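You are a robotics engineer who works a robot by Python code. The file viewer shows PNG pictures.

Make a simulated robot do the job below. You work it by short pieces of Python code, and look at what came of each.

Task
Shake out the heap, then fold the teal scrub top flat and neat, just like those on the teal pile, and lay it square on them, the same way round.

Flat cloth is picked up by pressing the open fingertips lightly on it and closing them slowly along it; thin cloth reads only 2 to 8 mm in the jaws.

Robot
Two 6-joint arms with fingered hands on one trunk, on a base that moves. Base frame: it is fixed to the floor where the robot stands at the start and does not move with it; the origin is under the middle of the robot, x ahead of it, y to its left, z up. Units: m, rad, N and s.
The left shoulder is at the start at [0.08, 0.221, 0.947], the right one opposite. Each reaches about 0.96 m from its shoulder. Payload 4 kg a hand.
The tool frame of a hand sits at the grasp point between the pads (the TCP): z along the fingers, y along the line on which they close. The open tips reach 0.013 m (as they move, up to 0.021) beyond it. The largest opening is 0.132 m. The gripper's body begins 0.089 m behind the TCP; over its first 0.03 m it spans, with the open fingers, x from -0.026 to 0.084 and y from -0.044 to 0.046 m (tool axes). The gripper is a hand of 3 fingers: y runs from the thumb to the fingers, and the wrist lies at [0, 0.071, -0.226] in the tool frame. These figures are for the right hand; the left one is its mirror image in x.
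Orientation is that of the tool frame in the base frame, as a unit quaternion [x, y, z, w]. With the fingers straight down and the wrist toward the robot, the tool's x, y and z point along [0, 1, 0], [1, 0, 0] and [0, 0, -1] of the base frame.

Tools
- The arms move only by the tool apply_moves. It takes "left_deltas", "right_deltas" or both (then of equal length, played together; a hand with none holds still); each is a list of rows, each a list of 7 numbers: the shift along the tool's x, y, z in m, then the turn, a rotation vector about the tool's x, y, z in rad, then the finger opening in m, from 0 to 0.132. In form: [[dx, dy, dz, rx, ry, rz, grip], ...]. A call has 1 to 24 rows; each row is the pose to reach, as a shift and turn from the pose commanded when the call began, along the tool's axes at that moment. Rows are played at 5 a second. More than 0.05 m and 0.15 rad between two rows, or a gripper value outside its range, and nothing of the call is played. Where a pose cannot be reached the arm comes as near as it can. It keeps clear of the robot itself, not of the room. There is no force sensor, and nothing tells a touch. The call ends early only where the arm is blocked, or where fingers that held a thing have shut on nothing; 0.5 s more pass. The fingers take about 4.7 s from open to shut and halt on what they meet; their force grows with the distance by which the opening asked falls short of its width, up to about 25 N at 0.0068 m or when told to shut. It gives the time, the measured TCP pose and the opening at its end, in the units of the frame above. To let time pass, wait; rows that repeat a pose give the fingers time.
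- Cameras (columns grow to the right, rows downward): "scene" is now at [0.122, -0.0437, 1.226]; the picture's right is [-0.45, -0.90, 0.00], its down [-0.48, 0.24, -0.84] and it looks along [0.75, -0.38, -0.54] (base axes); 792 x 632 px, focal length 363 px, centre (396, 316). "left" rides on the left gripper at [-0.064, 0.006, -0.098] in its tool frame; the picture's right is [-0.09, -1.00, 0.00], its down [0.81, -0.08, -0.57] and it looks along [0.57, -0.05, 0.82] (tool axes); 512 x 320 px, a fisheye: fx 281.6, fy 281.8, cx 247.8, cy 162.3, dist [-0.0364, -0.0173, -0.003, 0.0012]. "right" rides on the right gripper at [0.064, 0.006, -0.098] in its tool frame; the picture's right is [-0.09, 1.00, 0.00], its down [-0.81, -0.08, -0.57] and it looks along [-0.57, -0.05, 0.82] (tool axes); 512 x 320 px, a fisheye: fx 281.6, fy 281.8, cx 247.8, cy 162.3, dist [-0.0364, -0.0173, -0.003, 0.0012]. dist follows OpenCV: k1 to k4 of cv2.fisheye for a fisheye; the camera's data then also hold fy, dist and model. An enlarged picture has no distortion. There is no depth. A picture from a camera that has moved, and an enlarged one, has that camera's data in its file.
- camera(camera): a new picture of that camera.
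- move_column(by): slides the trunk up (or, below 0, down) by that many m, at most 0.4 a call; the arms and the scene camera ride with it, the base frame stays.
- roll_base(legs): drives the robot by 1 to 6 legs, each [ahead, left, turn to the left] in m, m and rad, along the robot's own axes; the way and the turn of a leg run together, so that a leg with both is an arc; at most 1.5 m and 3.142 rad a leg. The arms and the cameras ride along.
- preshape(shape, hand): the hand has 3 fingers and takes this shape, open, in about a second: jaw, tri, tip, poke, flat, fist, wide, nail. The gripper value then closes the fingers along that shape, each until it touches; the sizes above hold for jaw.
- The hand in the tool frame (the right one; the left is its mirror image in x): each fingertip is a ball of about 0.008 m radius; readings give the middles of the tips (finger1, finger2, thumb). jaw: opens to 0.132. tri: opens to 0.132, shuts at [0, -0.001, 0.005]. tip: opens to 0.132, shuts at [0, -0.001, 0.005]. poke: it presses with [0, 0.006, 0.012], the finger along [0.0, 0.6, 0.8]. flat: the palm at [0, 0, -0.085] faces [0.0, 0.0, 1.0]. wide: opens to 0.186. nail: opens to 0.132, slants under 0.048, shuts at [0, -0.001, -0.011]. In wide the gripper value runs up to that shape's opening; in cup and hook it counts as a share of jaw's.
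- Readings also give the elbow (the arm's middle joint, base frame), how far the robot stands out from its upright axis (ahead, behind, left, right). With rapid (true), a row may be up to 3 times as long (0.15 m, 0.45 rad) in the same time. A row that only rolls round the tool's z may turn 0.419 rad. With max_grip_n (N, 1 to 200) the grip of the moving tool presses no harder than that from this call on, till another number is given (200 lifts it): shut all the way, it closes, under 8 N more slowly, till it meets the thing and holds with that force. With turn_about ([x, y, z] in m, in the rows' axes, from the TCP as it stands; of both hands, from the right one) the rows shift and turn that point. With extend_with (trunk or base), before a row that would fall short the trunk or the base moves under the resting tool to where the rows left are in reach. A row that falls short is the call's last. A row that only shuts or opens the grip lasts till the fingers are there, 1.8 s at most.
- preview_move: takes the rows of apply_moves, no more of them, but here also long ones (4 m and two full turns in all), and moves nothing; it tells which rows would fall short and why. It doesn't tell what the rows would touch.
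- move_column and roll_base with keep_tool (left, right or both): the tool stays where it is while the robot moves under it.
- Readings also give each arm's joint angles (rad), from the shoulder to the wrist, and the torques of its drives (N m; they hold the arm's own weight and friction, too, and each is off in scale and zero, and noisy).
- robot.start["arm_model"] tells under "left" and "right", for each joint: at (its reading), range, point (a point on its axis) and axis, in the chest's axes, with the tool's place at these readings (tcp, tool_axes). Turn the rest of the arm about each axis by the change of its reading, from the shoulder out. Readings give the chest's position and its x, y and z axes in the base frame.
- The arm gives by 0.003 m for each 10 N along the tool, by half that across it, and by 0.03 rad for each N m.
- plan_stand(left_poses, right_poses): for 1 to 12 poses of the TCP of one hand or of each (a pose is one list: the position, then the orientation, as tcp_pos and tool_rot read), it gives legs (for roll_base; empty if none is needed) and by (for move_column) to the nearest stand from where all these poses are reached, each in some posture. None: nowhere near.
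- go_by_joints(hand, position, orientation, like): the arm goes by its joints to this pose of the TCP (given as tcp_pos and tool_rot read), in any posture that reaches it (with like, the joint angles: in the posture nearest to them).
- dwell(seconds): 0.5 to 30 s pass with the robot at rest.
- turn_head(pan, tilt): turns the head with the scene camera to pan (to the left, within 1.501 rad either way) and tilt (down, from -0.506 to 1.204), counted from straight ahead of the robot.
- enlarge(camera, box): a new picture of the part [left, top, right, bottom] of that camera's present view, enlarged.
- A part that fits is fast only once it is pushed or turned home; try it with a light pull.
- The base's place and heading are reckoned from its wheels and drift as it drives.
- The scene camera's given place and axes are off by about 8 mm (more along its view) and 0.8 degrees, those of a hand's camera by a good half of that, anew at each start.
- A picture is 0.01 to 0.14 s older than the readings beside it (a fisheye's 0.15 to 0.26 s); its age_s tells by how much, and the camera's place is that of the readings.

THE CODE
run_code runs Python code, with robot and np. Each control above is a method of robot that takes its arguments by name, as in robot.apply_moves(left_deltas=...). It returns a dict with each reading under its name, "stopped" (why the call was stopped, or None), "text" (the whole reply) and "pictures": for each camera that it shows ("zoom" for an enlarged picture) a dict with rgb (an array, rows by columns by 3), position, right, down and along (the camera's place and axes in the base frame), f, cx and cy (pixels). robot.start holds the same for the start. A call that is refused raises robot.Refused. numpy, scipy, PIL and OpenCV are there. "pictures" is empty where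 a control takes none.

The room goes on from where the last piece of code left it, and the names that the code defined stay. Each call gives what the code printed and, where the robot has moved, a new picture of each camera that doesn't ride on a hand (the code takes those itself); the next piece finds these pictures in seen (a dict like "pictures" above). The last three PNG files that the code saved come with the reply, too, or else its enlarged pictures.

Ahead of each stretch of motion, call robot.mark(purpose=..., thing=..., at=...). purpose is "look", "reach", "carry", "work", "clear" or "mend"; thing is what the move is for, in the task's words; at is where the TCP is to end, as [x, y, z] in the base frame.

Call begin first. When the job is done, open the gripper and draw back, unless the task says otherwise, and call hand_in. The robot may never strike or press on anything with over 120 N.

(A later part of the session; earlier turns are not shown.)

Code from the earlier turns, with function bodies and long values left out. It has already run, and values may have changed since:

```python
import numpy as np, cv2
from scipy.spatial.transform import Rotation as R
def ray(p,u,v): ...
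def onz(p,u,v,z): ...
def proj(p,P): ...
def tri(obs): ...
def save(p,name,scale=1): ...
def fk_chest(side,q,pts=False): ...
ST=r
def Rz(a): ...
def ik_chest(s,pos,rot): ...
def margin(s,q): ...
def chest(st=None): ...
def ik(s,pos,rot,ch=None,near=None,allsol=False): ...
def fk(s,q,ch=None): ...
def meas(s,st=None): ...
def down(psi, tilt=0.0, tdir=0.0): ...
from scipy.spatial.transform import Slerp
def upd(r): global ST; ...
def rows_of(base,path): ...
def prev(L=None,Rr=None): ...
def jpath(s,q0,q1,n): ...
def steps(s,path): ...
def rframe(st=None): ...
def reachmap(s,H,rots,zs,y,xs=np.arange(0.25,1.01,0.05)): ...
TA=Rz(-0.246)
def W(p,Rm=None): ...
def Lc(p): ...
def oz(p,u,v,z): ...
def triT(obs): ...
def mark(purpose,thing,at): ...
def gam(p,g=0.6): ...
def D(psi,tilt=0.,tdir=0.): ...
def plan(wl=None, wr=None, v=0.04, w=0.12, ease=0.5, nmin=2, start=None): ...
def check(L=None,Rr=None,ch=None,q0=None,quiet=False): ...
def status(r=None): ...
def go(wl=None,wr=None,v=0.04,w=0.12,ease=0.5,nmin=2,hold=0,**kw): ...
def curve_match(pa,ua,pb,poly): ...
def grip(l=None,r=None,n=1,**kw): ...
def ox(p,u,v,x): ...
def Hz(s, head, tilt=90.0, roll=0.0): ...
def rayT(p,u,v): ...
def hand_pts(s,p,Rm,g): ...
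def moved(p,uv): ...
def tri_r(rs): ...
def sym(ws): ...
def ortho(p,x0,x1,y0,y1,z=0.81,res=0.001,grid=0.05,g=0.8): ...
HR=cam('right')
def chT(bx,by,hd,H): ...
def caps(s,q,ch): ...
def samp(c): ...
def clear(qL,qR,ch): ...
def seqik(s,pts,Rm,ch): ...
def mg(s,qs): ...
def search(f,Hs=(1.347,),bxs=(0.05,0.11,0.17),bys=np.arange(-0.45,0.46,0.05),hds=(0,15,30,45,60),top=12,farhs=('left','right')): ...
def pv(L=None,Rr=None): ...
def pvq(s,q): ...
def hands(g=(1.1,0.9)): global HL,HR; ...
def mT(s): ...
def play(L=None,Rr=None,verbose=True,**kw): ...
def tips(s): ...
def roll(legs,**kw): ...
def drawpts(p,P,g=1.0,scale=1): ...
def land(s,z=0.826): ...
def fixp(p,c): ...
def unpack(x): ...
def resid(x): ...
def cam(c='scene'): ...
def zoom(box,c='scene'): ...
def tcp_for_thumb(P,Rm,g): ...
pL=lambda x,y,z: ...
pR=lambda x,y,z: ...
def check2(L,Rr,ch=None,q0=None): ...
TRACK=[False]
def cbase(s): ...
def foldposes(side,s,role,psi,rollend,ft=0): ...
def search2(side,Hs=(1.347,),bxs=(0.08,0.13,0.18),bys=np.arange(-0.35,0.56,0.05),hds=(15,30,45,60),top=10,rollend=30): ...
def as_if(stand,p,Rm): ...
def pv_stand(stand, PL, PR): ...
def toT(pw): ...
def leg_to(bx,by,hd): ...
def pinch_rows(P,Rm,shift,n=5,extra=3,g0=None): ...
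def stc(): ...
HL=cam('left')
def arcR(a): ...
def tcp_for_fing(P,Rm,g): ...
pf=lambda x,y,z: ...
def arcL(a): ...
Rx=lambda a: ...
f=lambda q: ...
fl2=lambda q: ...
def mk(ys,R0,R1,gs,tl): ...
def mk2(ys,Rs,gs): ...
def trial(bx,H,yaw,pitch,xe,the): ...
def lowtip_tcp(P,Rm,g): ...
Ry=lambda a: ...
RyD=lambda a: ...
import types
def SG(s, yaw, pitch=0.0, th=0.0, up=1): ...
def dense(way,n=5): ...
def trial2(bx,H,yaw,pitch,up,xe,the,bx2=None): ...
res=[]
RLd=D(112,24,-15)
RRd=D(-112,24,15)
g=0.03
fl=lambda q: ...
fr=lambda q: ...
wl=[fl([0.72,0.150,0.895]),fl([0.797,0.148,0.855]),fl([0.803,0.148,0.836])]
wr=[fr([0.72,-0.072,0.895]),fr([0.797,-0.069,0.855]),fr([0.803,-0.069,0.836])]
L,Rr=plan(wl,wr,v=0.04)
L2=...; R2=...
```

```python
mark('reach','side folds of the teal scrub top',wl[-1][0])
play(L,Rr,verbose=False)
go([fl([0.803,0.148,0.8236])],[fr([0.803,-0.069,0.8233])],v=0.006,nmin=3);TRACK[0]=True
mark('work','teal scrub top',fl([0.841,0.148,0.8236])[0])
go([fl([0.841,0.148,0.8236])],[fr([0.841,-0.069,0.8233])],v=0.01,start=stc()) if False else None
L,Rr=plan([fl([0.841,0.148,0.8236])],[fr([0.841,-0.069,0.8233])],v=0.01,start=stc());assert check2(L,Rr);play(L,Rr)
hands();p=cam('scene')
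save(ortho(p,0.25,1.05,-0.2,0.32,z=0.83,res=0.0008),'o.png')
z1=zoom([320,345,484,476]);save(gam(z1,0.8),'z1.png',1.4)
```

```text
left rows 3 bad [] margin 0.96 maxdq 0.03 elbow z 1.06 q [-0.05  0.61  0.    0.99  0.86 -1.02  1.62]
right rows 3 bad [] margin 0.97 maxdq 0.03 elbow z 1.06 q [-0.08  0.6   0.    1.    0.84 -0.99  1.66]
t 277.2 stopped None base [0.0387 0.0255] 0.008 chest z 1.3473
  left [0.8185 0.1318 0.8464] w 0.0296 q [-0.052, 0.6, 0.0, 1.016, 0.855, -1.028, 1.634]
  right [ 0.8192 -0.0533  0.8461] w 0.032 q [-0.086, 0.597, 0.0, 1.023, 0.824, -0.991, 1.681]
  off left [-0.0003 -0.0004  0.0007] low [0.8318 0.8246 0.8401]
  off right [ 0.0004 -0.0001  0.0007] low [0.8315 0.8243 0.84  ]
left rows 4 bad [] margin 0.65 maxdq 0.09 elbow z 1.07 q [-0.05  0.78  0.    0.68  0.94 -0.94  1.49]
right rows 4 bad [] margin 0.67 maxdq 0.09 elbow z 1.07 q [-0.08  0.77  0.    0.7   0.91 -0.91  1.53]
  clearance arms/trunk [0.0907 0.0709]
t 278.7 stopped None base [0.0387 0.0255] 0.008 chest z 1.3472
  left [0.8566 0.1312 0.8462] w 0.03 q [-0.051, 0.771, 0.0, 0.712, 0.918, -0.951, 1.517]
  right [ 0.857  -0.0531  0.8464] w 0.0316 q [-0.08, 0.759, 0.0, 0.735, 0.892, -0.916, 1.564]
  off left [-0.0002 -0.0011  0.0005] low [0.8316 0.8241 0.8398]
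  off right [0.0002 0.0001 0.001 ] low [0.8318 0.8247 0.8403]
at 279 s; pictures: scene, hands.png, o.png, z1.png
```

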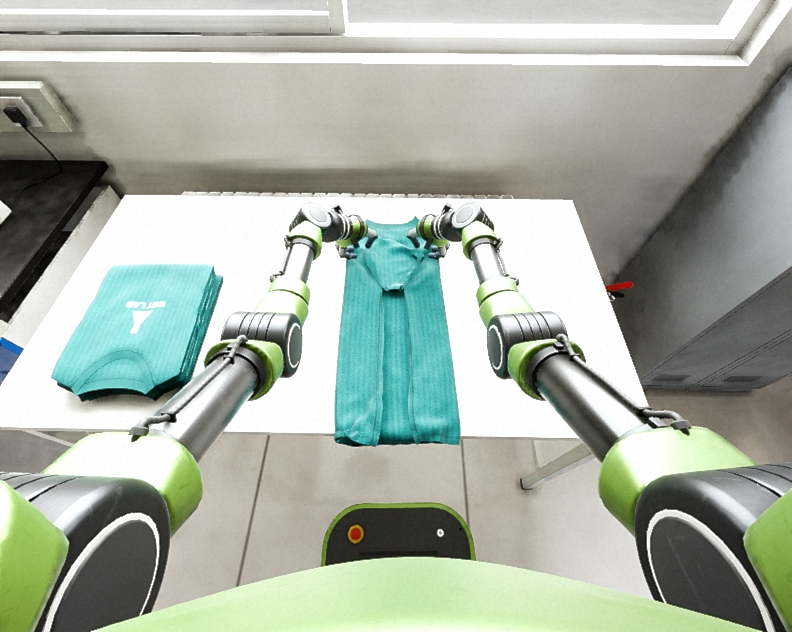

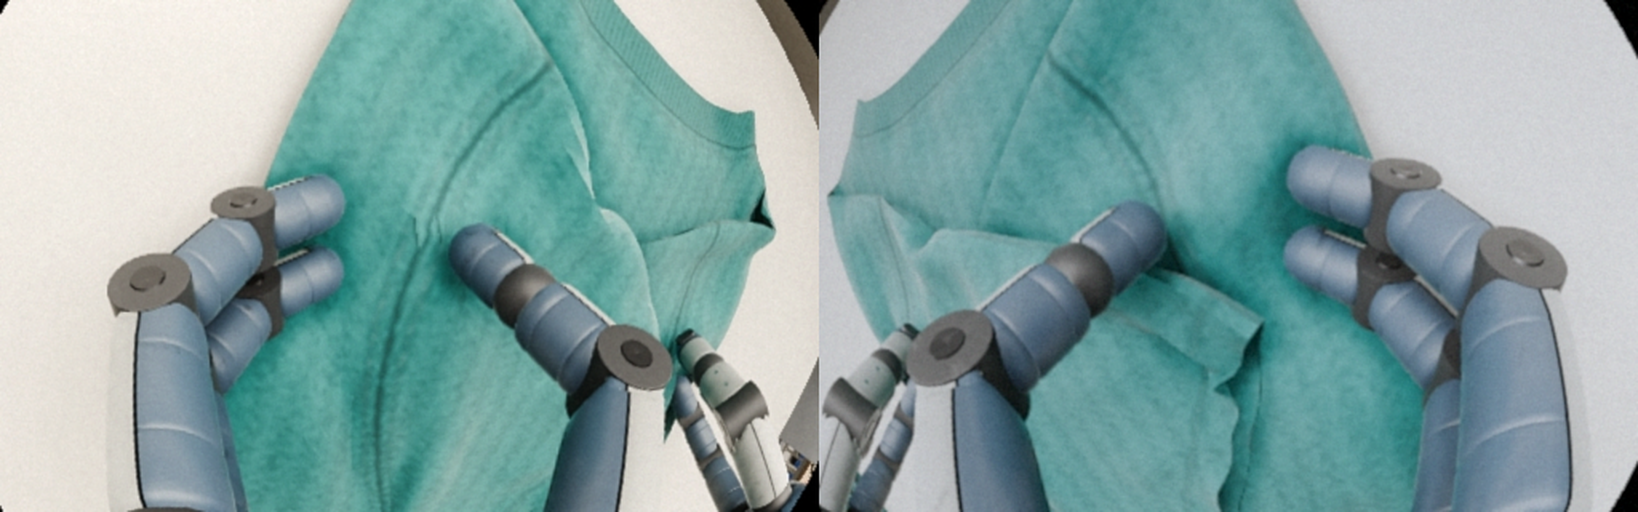

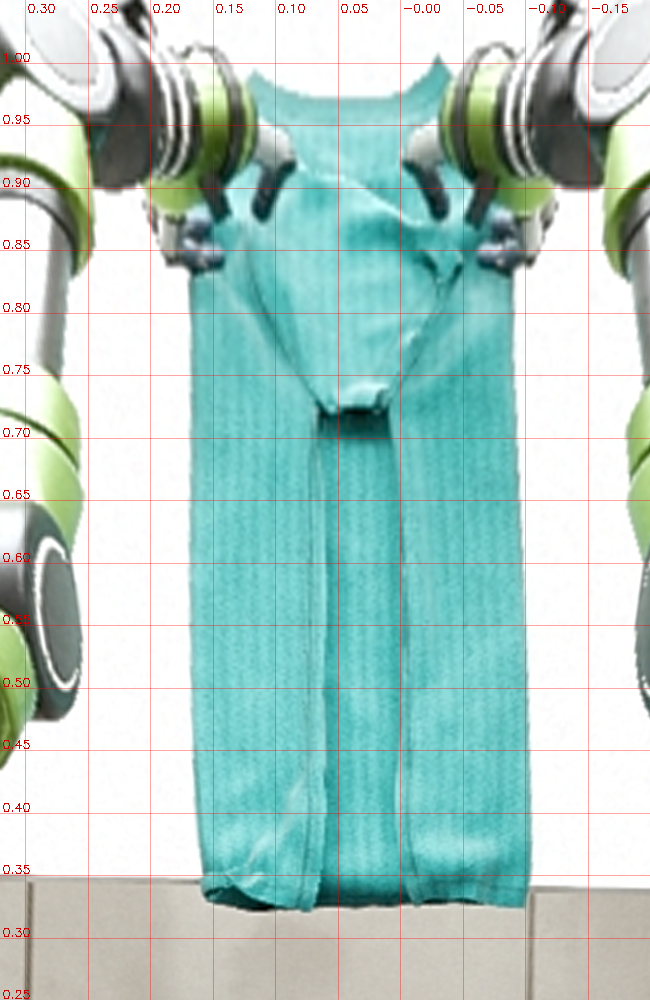

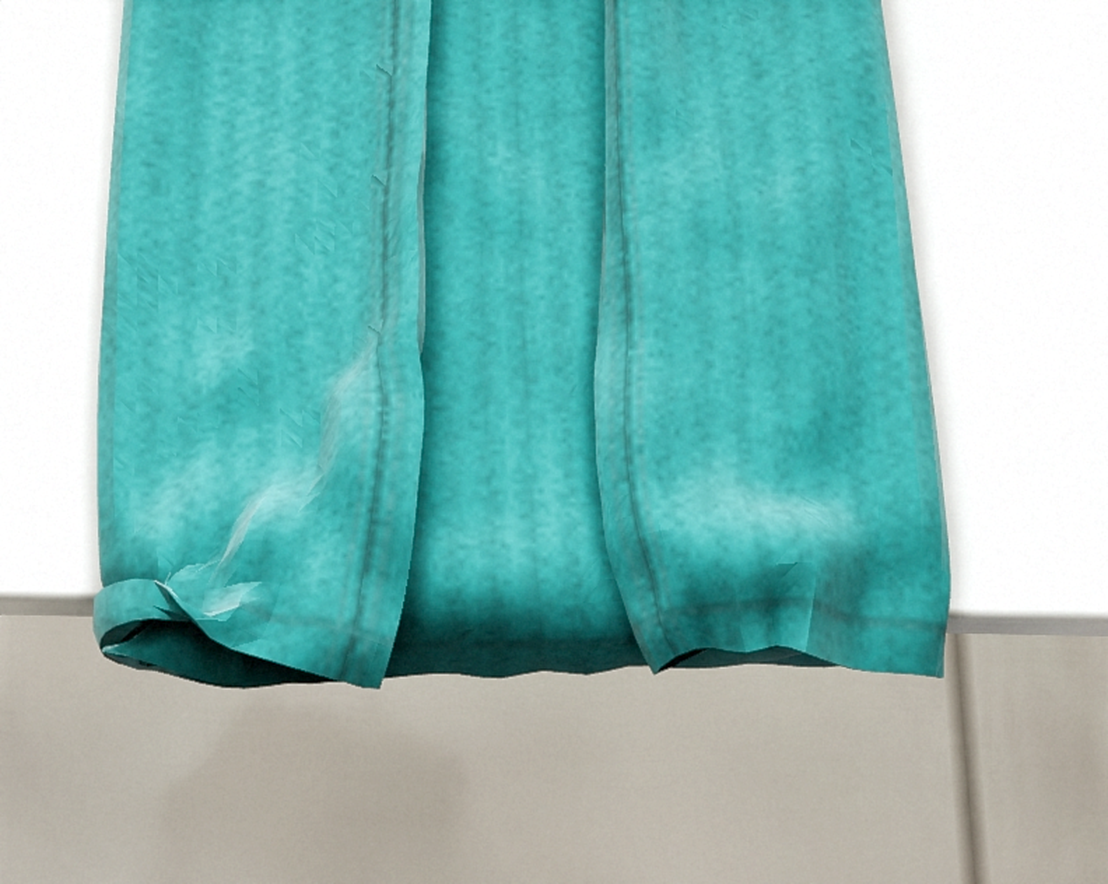

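```python
L,Rr=plan([fl([0.823,0.149,0.8236])],[fr([0.826,-0.070,0.8233])],v=0.006,start=stc());assert check2(L,Rr);play(L,Rr)
p=cam('scene')
save(ortho(p,0.25,1.05,-0.2,0.32,z=0.83,res=0.0008),'o.png')
z1=zoom([320,345,484,476]);save(gam(z1,0.8),'z1.png',1.4)
```

```text
left rows 4 bad [] margin 0.68 maxdq 0.05 elbow z 1.08 q [-0.05  0.69  0.    0.84  0.9  -0.98  1.56]
right rows 4 bad [] margin 0.70 maxdq 0.04 elbow z 1.08 q [-0.08  0.7   0.    0.84  0.88 -0.94  1.59]
  clearance arms/trunk [0.0912 0.0777]
t 280.5 stopped None base [0.0387 0.0255] 0.008 chest z 1.3473
  left [0.8398 0.1328 0.8466] w 0.0304 q [-0.049, 0.684, 0.0, 0.871, 0.883, -0.993, 1.578]
  right [ 0.8432 -0.0541  0.8465] w 0.0316 q [-0.08, 0.688, 0.0, 0.864, 0.86, -0.951, 1.616]
  off left [ 0.001  -0.0004  0.0009] low [0.832  0.8244 0.8403]
  off right [0.0013 0.0001 0.0011] low [0.8319 0.8248 0.8404]
at 281 s; pictures: scene, o.png, z1.png
```

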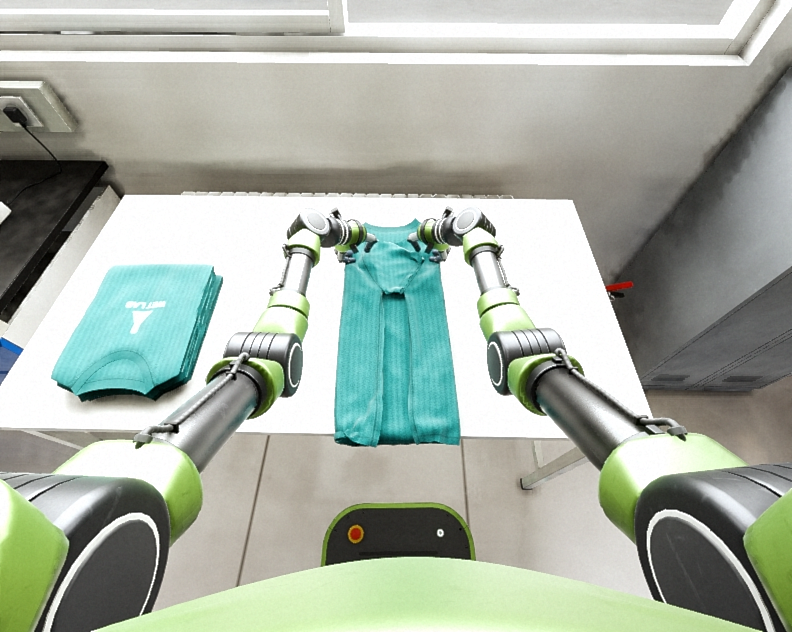

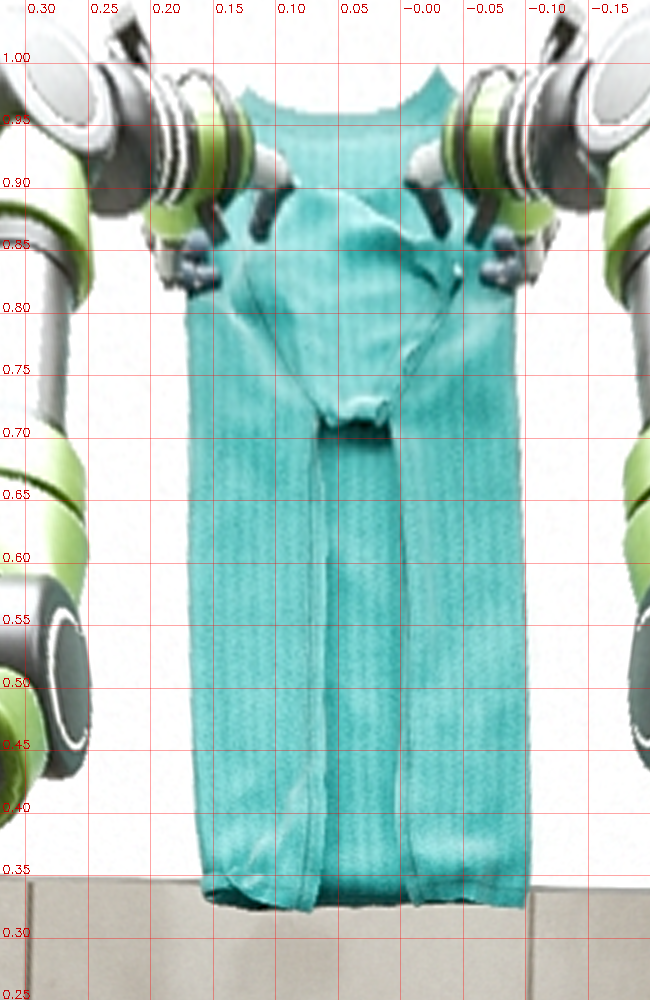

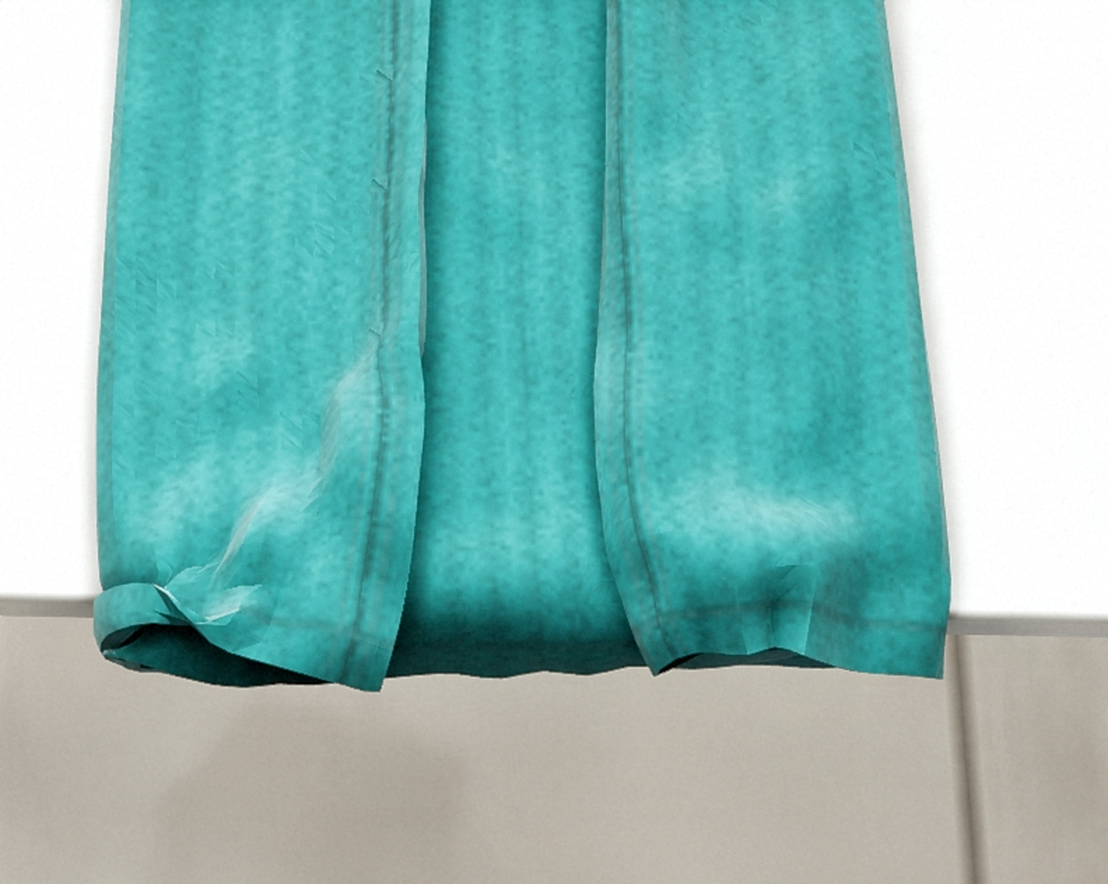

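```python
st=(-0.12,0.035,0.)
RLp=Rx(-25)@D(90,0,0);RRp=Rx(25)@D(-90,0,0);g=0.03
al=toT(as_if(st,[0.42,0.13,0.91],RLp));ar=toT(as_if(st,[0.42,-0.07,0.91],RRp))
S=stc();pl,pr=Lc(S['left'][0]),Lc(S['right'][0])
L,Rr=plan([(pl+[-0.003,0,0.03],),(pl+[-0.06,0,0.07],),(al[0],al[1],g)],[(pr+[-0.003,0,0.03],),(pr+[-0.06,0,0.07],),(ar[0],ar[1],g)],start=S,v=0.04)
assert check2(L,Rr)
mark('reach','hem of the teal scrub top',[0.42,0.13,0.91])
play(L,Rr,verbose=False);TRACK[0]=False
roll([leg_to(*st)])
hands();p=cam('scene')
save(ortho(p,0.25,1.05,-0.2,0.32,z=0.83,res=0.0008),'o.png')
save(np.hstack([ortho(HL,0.28,0.56,-0.16,0.22,z=0.825,res=0.0005,g=1.0),ortho(HR,0.28,0.56,-0.16,0.22,z=0.825,res=0.0005,g=0.8)]),'o2.png')
```

```text
left rows 9 bad [] margin 0.22 maxdq 0.24 elbow z 1.00 q [ 0.08  0.25  0.    1.71  1.19 -1.79  1.89]
right rows 9 bad [] margin 0.20 maxdq 0.24 elbow z 1.00 q [ 0.09  0.25  0.    1.7   1.19 -1.8   1.88]
  clearance arms/trunk [0.0928 0.0441]
t 285.2 stopped None base [-0.1213  0.0317] 0.001 chest z 1.3472
  left [0.4188 0.1295 0.9099] w 0.0304 q [0.073, 0.241, 0.0, 1.716, 1.185, -1.791, 1.895]
  right [ 0.4199 -0.0694  0.9107] w 0.0316 q [0.093, 0.246, 0.0, 1.714, 1.19, -1.808, 1.89]
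at 285 s; pictures: scene, hands.png, o.png, o2.png
```

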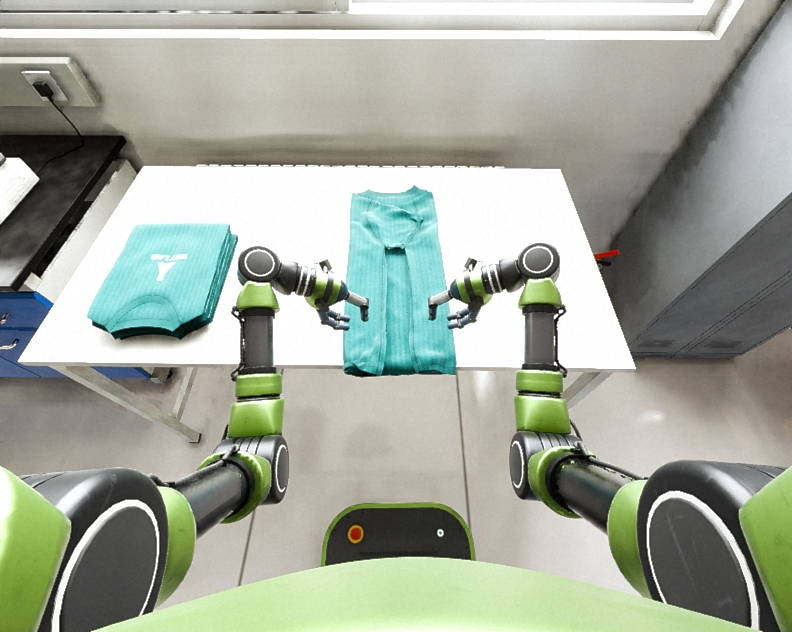

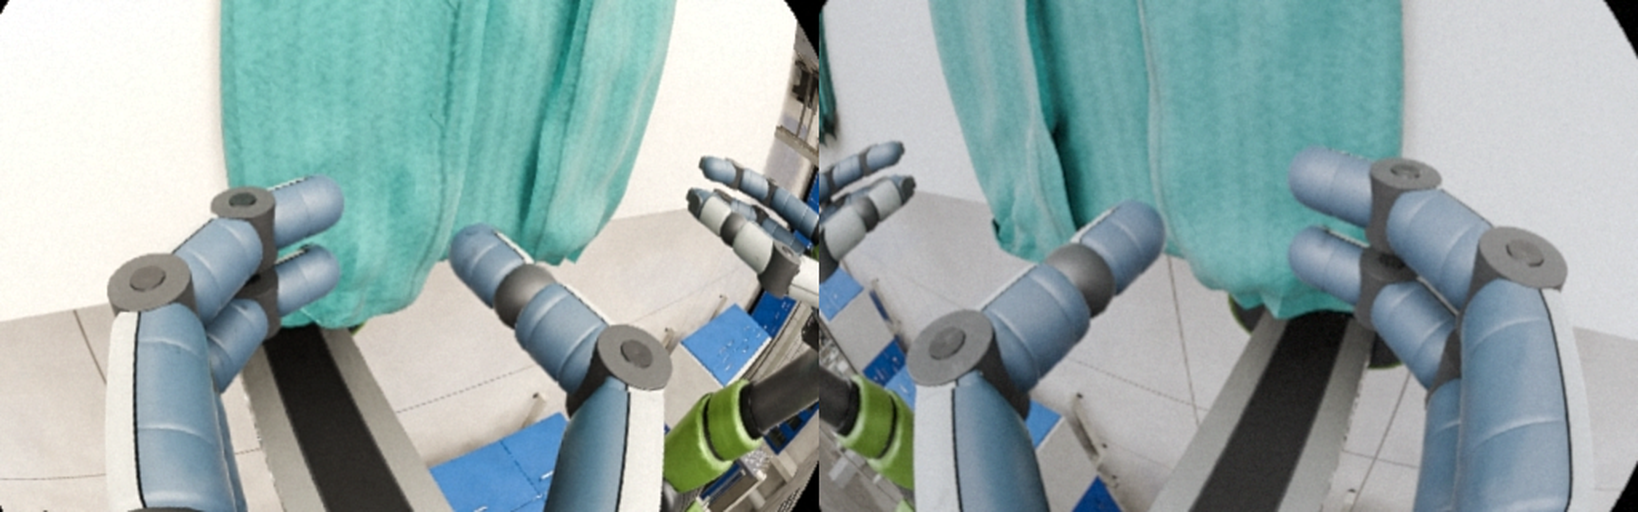

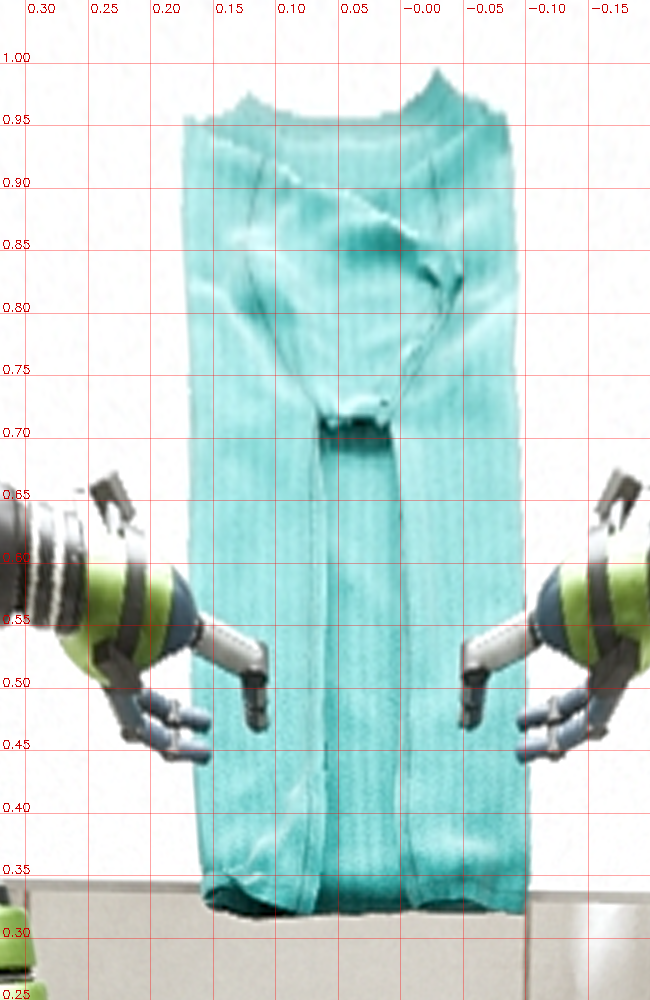

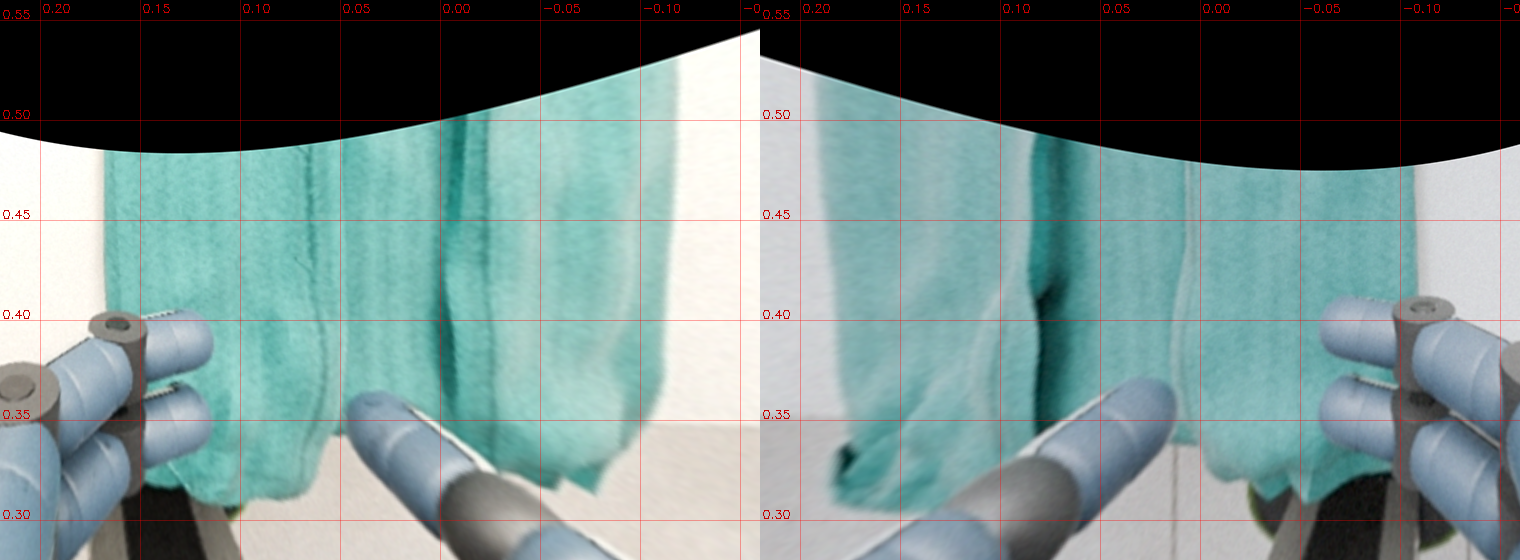

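```python
z1=zoom([330,325,470,390]);save(gam(z1,0.8),'z1.png',1.6)
zl=zoom([300,60,512,260],'left');zr=zoom([0,60,212,260],'right')
save(np.hstack([gam(zl,1.0),gam(zr,0.8)]),'zz.png',1.5)
print(z1['rgb'].shape,zl['rgb'].shape)
print(Lc(z1['position']))
```

```text
(632, 792, 3) (512, 512, 3)
[-0.0207  0.0381  1.6005]
at 285 s; pictures: z1.png, zz.png
```

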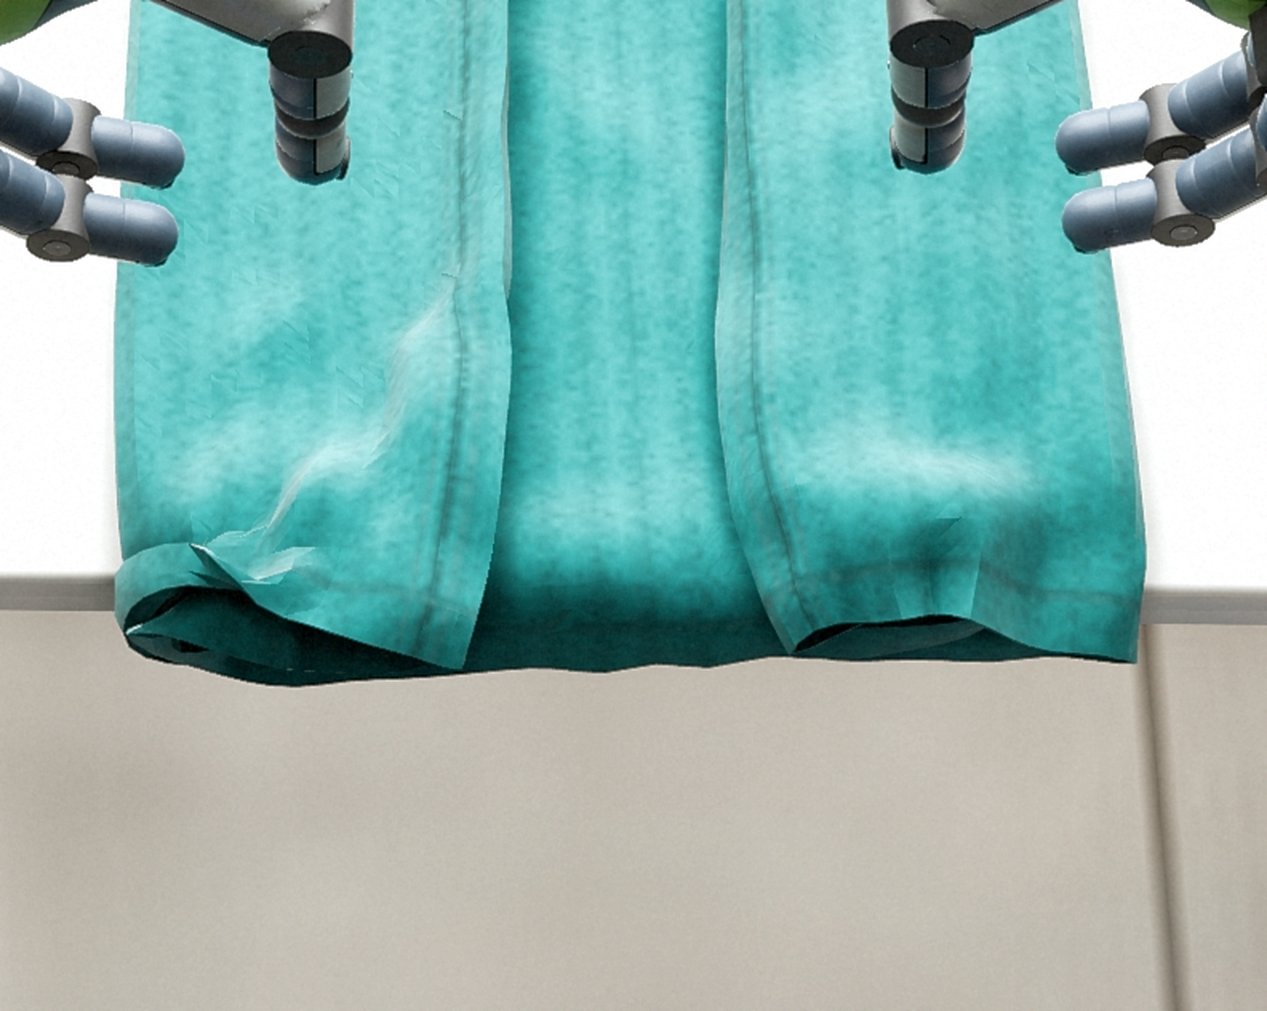

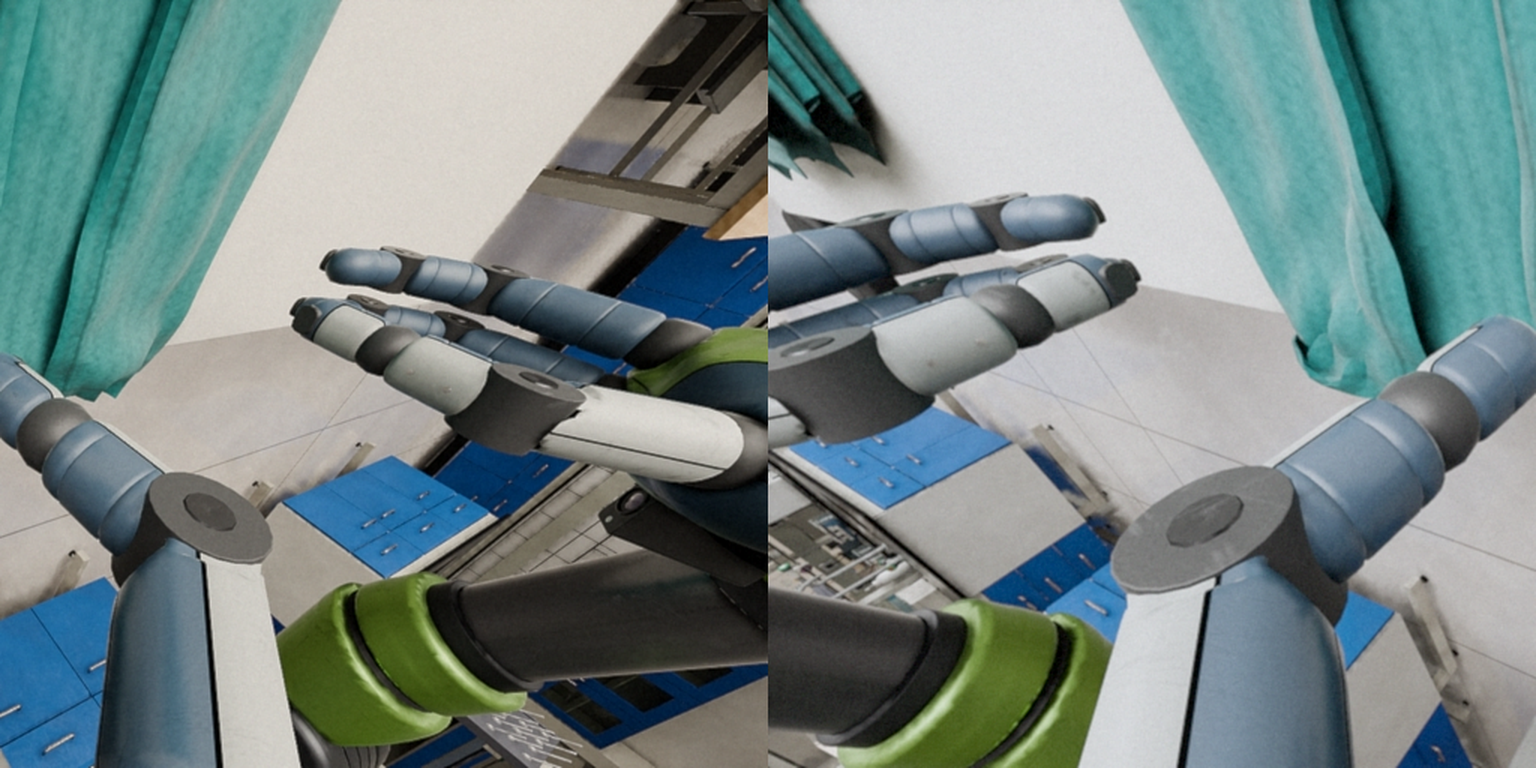

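```python
RLp=Rx(-22)@D(90,0,0);RRp=Rx(22)@D(-90,0,0);g=0.03
fl=lambda q:(tcp_for_fing(q,RLp,g),RLp,g)
fr=lambda q:(tcp_for_fing(q,RRp,g),RRp,g)
L,Rr=plan([fl([0.412,0.146,0.836])],[fr([0.412,-0.087,0.836])],v=0.022);assert check2(L,Rr)
mark('work','hem of the teal scrub top',fl([0.388,0.15,0.8238])[0])
L2,R2=plan([fl([0.412,0.146,0.8238])],[fr([0.412,-0.087,0.8235])],v=0.005,start={'left':L[-1],'right':Rr[-1]},nmin=3)
L3,R3=plan([fl([0.387,0.151,0.8238])],[fr([0.391,-0.089,0.8235])],v=0.008,start={'left':L2[-1],'right':R2[-1]},nmin=3)
assert check2(L+L2+[L2[-1]]+L3,Rr+R2+[R2[-1]]+R3)
play(L+L2+[L2[-1]]+L3,Rr+R2+[R2[-1]]+R3);TRACK[0]=True
z1=zoom([330,325,470,390]);save(gam(z1,0.8),'z1.png',1.6)
hands()
for uv in ((40,575),(40,610),(1230,590),(1230,623)): print(oz(z1,uv[0]/1.6,uv[1]/1.6,0.823),ox(z1,uv[0]/1.6,uv[1]/1.6,0.345))
```

```text
left rows 3 bad [] margin 0.23 maxdq 0.04 elbow z 9.00 q [ 0.05  0.2   0.    1.63  1.11 -1.73  1.78]
right rows 3 bad [] margin 0.22 maxdq 0.05 elbow z 9.00 q [ 0.07  0.2   0.    1.63  1.11 -1.75  1.77]
  clearance arms/trunk [0.1154 0.0393]
left rows 11 bad [] margin 0.23 maxdq 0.04 elbow z 9.00 q [ 0.06  0.13  0.    1.69  1.11 -1.74  1.76]
right rows 11 bad [] margin 0.22 maxdq 0.05 elbow z 9.00 q [ 0.08  0.14  0.    1.67  1.11 -1.75  1.75]
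  clearance arms/trunk [0.1154 0.0358]
t 287.9 stopped None base [-0.1213  0.0317] 0.001 chest z 1.3472
  left [0.3872 0.1319 0.8459] w 0.0289 q [0.063, 0.131, 0.0, 1.695, 1.108, -1.742, 1.768]
  right [ 0.391  -0.0693  0.8448] w 0.0316 q [0.077, 0.14, 0.0, 1.679, 1.108, -1.751, 1.758]
  off left [0.0002 0.0003 0.0008] low [0.8251 0.8248 0.8428]
  off right [0.     0.0003 0.    ] low [0.8233 0.824  0.8421]
[0.3483 0.1814 0.823 ] [0.345  0.1802 0.8299]
[0.3384 0.1806 0.823 ] [0.345  0.1832 0.8087]
[ 0.341  -0.1267  0.823 ] [ 0.345  -0.1285  0.8143]
[ 0.3317 -0.1256  0.823 ] [ 0.345  -0.1318  0.7937]
at 289 s; pictures: scene, z1.png, hands.png
```

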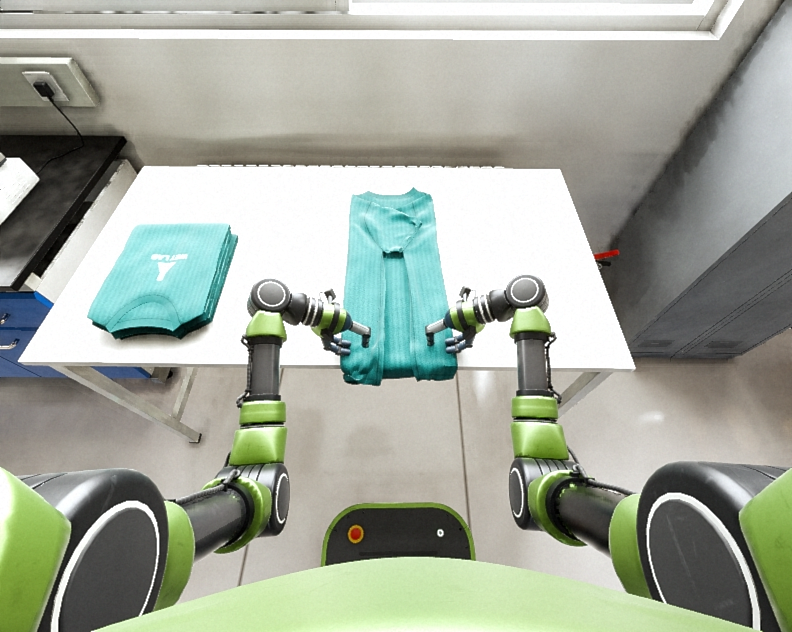

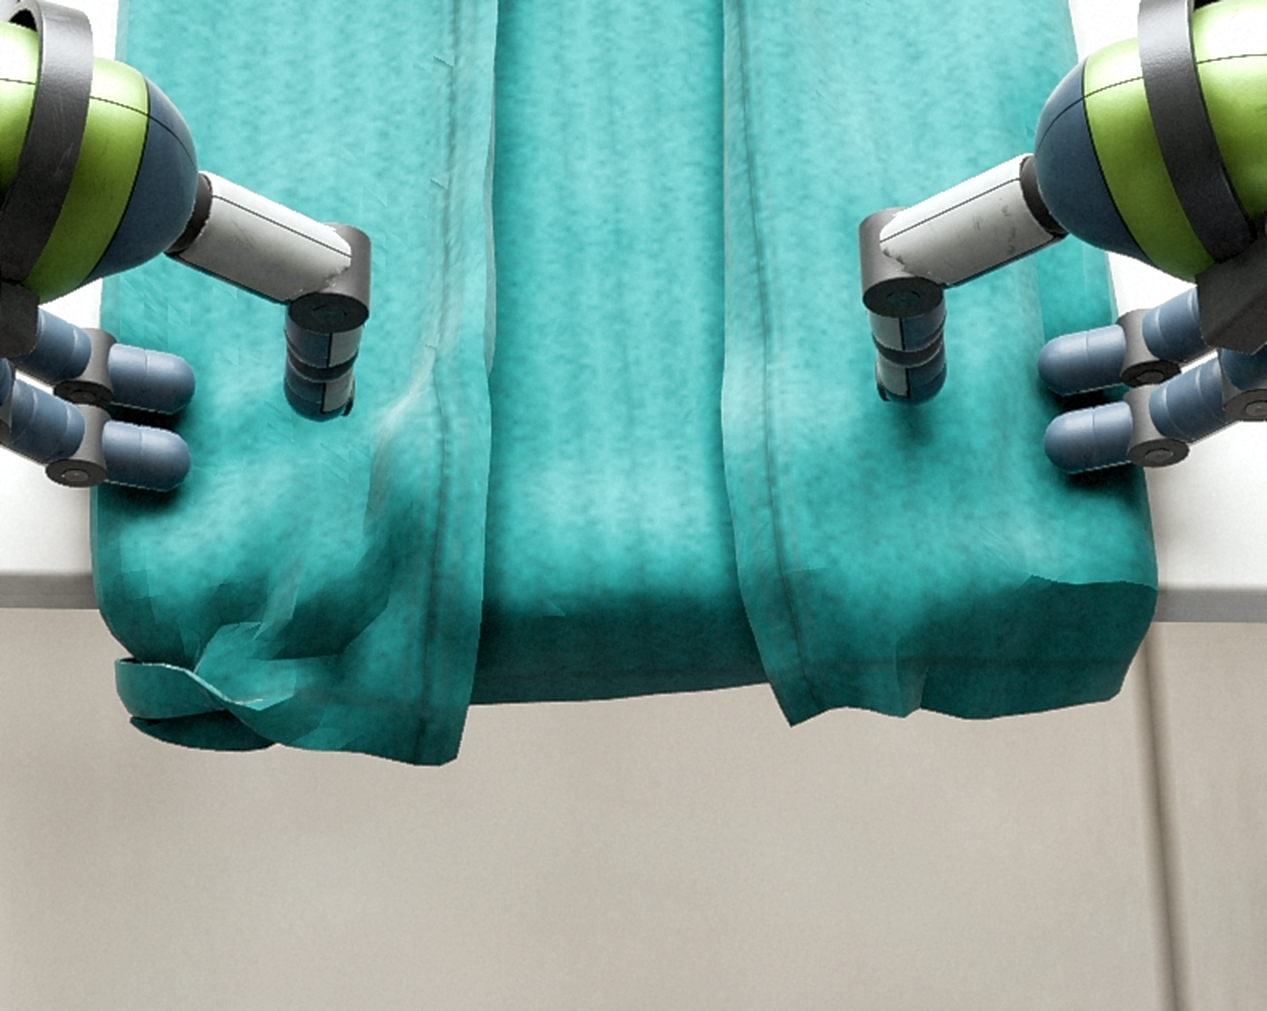

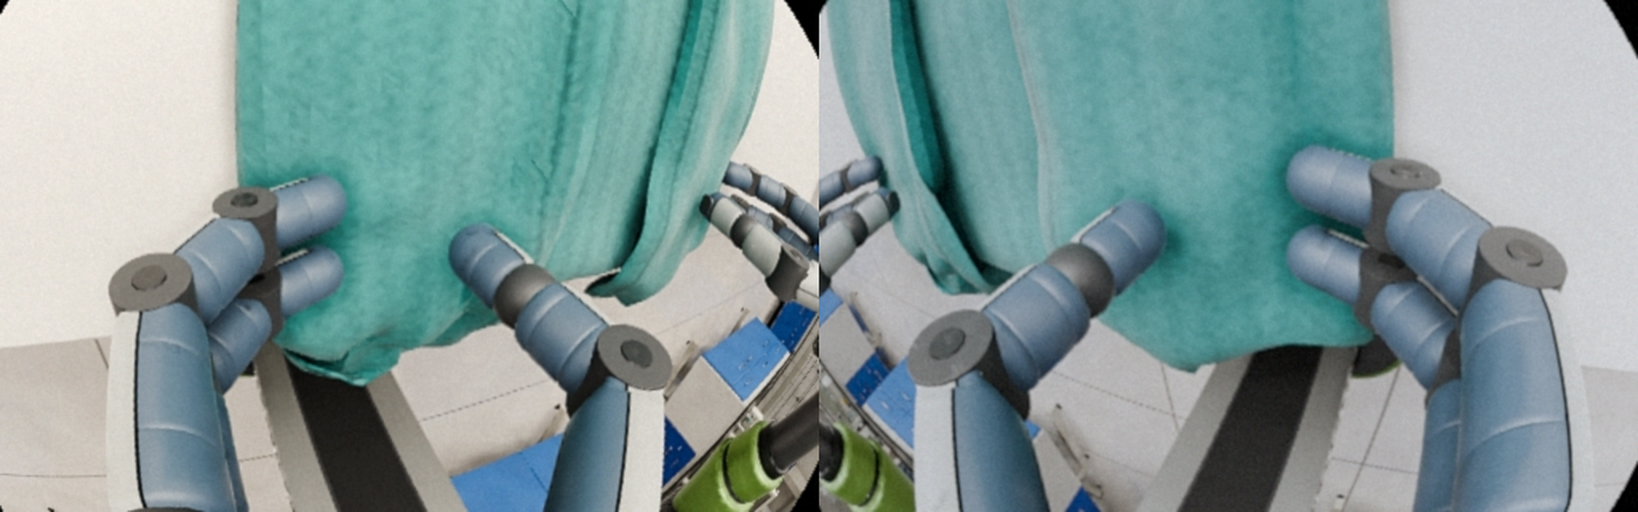

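```python
def handpts(s,P,Rm,g):
    sg=-1 if s=='left' else 1
    pts=[]
    for x in (0.045,0.09):
        for y in (-0.018,0.03):
            for z in (-0.125,-0.078): pts.append([sg*x,y,z,0.0])
    k=0.040+g*0.3
    for x in (0.012,-0.012):
        pts+= [[x,g/2+0.008,0.005,0.008],[x,(g/2+0.008+k)/2+0.004,-0.018,0.011],[x,k,-0.045,0.014],[x,0.035,-0.085,0.013]]
    pts+=[[0,-g/2-0.008,0.004,0.008],[0,-(g/2+0.008+k)/2-0.004,-0.018,0.011],[0,-k-0.003,-0.045,0.015],[0,-0.035,-0.085,0.013]]
    pts+=[[0,0,-0.125,0.046],[0,0.01,-0.16,0.046],[0,0.045,-0.195,0.045],[0,0.071,-0.226,0.05],[-sg*0.05,0,-0.13,0.018]]
    pts=np.array(pts);return np.array(P)+pts[:,:3]@Rm.T,pts[:,3]
def tclear(s,P,Rm,g,xe=0.343,box=None):
    Q,r_=handpts(s,P,Rm,g)
    lo,hi=(np.array([xe,-0.525,0.802]),np.array([1.1,0.93,0.823])) if box is None else box
    d=np.linalg.norm(np.maximum(np.maximum(lo-Q,Q-hi),0),axis=1)-r_
    return round(float(d.min()),4),int(d.argmin())
def tcl(L,s,**kw):
    o=[tclear(s,Lc(a[0]),TA.T@a[1],a[2],**kw) for a in L];return min(o),o.index(min(o))
for yaw,pitch,th in ((60,15,-25),(60,20,-15),(50,20,-15),(60,25,-25),(45,20,-10)):
    Rm=SG('left',yaw,pitch,th,-1)
    print(yaw,pitch,th,[tclear('left',P,Rm,g_) for P,g_ in (([0.316,0.135,0.808],0.06),([0.316,0.135,0.812],0.03),([0.316,0.135,0.815],0.0))],[np.round(q,2).tolist() for q in ik('left',*W([0.316,0.135,0.808],Rm),allsol=True)])
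    print('   cam',np.round(np.array([0.316,0.135,0.808])+Rm@[-0.064,0.006,-0.098],3))
```

```text
60 15 -25 [(0.0, 7), (0.0, 7), (0.0, 7)] [[0.32, -0.09, 0.0, 1.07, 2.09, -1.92, 0.62], [0.32, -0.09, 0.0, 1.07, -1.05, 1.92, -2.52]]
   cam [0.314 0.25  0.829]
60 20 -15 [(0.0, 7), (0.0, 7), (0.0, 7)] [[0.34, -0.2, 0.0, 1.31, 2.03, -1.71, 0.87], [0.34, -0.2, 0.0, 1.31, -1.11, 1.71, -2.27]]
   cam [0.317 0.249 0.837]
50 20 -15 [(0.0119, 7), (0.0096, 12), (0.0065, 12)] [[0.28, -0.28, 0.0, 1.35, 2.17, -1.57, 0.75], [0.28, -0.28, 0.0, 1.35, -0.98, 1.57, -2.39]]
   cam [0.298 0.248 0.832]
60 25 -25 [(0.0056, 7), (0.0047, 12), (0.0051, 12)] [[0.33, -0.2, 0.0, 1.31, 2.0, -1.74, 0.72], [0.33, -0.2, 0.0, 1.31, -1.14, 1.74, -2.43]]
   cam [0.31  0.246 0.845]
45 20 -10 [(0.0218, 16), (0.0126, 12), (0.0077, 12)] [[0.24, -0.34, 0.0, 1.43, 2.22, -1.41, 0.78], [0.24, -0.34, 0.0, 1.43, -0.92, 1.41, -2.37]]
   cam [0.29  0.247 0.832]
at 289 s; pictures: none, as the robot has not moved
```

```python
def SG2(s,yaw,roll,th):
    # jaws' plane level, fingers yawed inward; then rolled about the hem direction (x) so that the fingers dip; then turned about y
    sg=1 if s=='left' else -1
    return RyD(th)@Rx(sg*roll)@SG(s,yaw,0,0,-1)
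print(np.round(SG2('left',50,20,0),2),np.round(SG('left',50,20,0,-1),2))
for roll_,th in ((20,-15),(20,-5),(20,5),(25,0),(15,0)):
    Rm=SG2('left',50,roll_,th)
    print(roll_,th,[tclear('left',P,Rm,g_) for P,g_ in (([0.316,0.135,0.808],0.06),([0.316,0.135,0.812],0.03),([0.316,0.135,0.815],0.0))],[np.round(q,2).tolist() for q in ik('left',*W([0.316,0.135,0.808],Rm),allsol=True)][:1])
ch=chT(0.10,0.035,0,1.347)
for th in (80,90,100,110,120):
    o=[]
    for ro in (-30,-15,0,15,30):
        Rm=SG2('left',50,ro,th)
        qs=[q for q in ik('left',*W([0.76,0.147,0.858],Rm),ch,allsol=True) if q[5]<0]
        o.append((ro,None if not qs else np.round(qs[0][3:],2).tolist(),tclear('left',[0.76,0.147,0.858],Rm,0.03)[0]))
    print(th,o)
```

```text
[[-0.77 -0.    0.64]
 [-0.6   0.34 -0.72]
 [-0.22 -0.94 -0.26]] [[-0.77 -0.22  0.6 ]
 [-0.64  0.26 -0.72]
 [ 0.   -0.94 -0.34]]
20 -15 [(0.012, 7), (0.0037, 12), (0.0054, 12)] [[0.29, -0.22, 0.0, 1.24, 2.12, -1.73, 0.52]]
20 -5 [(0.0093, 7), (0.0078, 12), (0.0061, 12)] [[0.3, -0.27, 0.0, 1.38, 2.09, -1.59, 0.73]]
20 5 [(0.0072, 7), (0.0072, 7), (0.0072, 12)] [[0.3, -0.31, 0.0, 1.49, 2.03, -1.46, 0.93]]
25 0 [(0.0111, 7), (0.0093, 12), (0.0066, 12)] [[0.3, -0.32, 0.0, 1.51, 1.98, -1.49, 0.83]]
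15 0 [(0.0082, 7), (0.0082, 7), (0.0066, 12)] [[0.3, -0.27, 0.0, 1.36, 2.14, -1.56, 0.82]]
80 [(-30, [1.59, 0.43, -0.49, -2.56], 0.0018), (-15, None, 0.0062), (0, [1.34, 1.02, -0.91, 2.94], 0.0108), (15, [1.15, 1.1, -1.12, 2.72], 0.0111), (30, [0.89, 1.12, -1.3, 2.52], 0.0117)]
90 [(-30, [1.6, 0.3, -0.72, -2.41], 0.0146), (-15, [1.47, 0.67, -0.84, -2.85], 0.0146), (0, None, 0.0146), (15, [1.03, 1.02, -1.19, 2.86], 0.0146), (30, [0.66, 1.08, -1.33, 2.58], 0.0146)]
100 [(-30, [1.56, 0.24, -0.93, -2.33], 0.0186), (-15, [1.41, 0.57, -1.0, -2.71], 0.0187), (0, None, 0.0134), (15, [0.87, 0.96, -1.24, 2.96], 0.0082), (30, None, 0.0036)]
110 [(-30, [1.49, 0.21, -1.11, -2.28], 0.0172), (-15, [1.31, 0.5, -1.14, -2.61], 0.0167), (0, [1.05, 0.74, -1.21, -2.92], 0.0112), (15, None, 0.001), (30, None, 0.0)]
120 [(-30, [1.38, 0.2, -1.27, -2.24], 0.014), (-15, [1.18, 0.46, -1.26, -2.53], 0.0133), (0, [0.87, 0.7, -1.28, -2.85], 0.0097), (15, None, 0.0), (30, None, 0.0)]
at 289 s; pictures: none, as the robot has not moved
```

```python
RLg=SG2('left',50,20,-10);RRg=SG2('right',50,20,-10);g=0.06
S=stc();pl,pr=Lc(S['left'][0]),Lc(S['right'][0])
sl=lambda A,B,t: Slerp([0,1],R.from_matrix([A,B]))(t).as_matrix()
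wl=[(pl+[0,0.002,0.018],sl(RLp,RLg,0.05),0.032),([0.33,0.165,0.885],sl(RLp,RLg,0.55),0.048),([0.285,0.19,0.85],sl(RLp,RLg,0.9),0.057),([0.287,0.188,0.818],RLg,g)]
wr=[(pr+[0,-0.002,0.018],sl(RRp,RRg,0.05),0.032),([0.33,-0.105,0.885],sl(RRp,RRg,0.55),0.048),([0.285,-0.13,0.85],sl(RRp,RRg,0.9),0.057),([0.287,-0.128,0.818],RRg,g)]
L,Rr=plan(wl,wr,v=0.03,start=S)
print(len(L),check2(L,Rr),tcl(L[1:],'left'),tcl(Rr[1:],'right'))
```

```text
left rows 11 bad [] margin 0.15 maxdq 0.15 elbow z 9.00 q [ 0.57 -0.27  0.    1.37  2.   -1.86  0.76]
right rows 11 bad [] margin 0.13 maxdq 0.15 elbow z 9.00 q [ 0.6  -0.27  0.    1.36  1.99 -1.88  0.78]
  clearance arms/trunk [ 0.1288 -0.032 ]
11 True ((0.0216, 8), 0) ((0.0213, 12), 0)
at 289 s; pictures: none, as the robot has not moved
```

```python
wl=[(pl+[0,0.002,0.018],sl(RLp,RLg,0.05),0.032),([0.335,0.16,0.885],sl(RLp,RLg,0.55),0.048),([0.298,0.182,0.853],sl(RLp,RLg,0.9),0.057),([0.298,0.183,0.818],RLg,g)]
wr=[(pr+[0,-0.002,0.018],sl(RRp,RRg,0.05),0.032),([0.333,-0.10,0.885],sl(RRp,RRg,0.55),0.048),([0.296,-0.122,0.853],sl(RRp,RRg,0.9),0.057),([0.296,-0.123,0.818],RRg,g)]
L,Rr=plan(wl,wr,v=0.03,start=S)
ok=check2(L,Rr);print(len(L),ok,tcl(L[1:],'left'),tcl(Rr[1:],'right'))
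assert ok
mark('reach','hem corners of the teal scrub top',wl[-1][0])
play(L,Rr);TRACK[0]=False
hands()
z1=zoom([315,335,485,410]);save(gam(z1,0.8),'z1.png',1.6)
```

```text
left rows 11 bad [] margin 0.19 maxdq 0.15 elbow z 9.00 q [ 0.52 -0.26  0.    1.35  2.02 -1.82  0.75]
right rows 11 bad [] margin 0.16 maxdq 0.15 elbow z 9.00 q [ 0.56 -0.25  0.    1.35  2.01 -1.85  0.76]
  clearance arms/trunk [ 0.1289 -0.0266]
11 True ((0.0196, 12), 8) ((0.0214, 12), 0)
t 292.1 stopped None base [-0.1213  0.0317] 0.001 chest z 1.3472
  left [0.2981 0.1832 0.8181] w 0.0593 q [0.527, -0.258, 0.0, 1.356, 2.016, -1.824, 0.75]
  right [ 0.2959 -0.1232  0.8182] w 0.0597 q [0.565, -0.255, 0.0, 1.353, 2.002, -1.852, 0.766]
  off left [0.0001 0.0002 0.0001] low [0.7781 0.771  0.8452]
  off right [-0.0001 -0.0002  0.0002] low [0.7784 0.7698 0.8455]
at 292 s; pictures: scene, hands.png, z1.png
```

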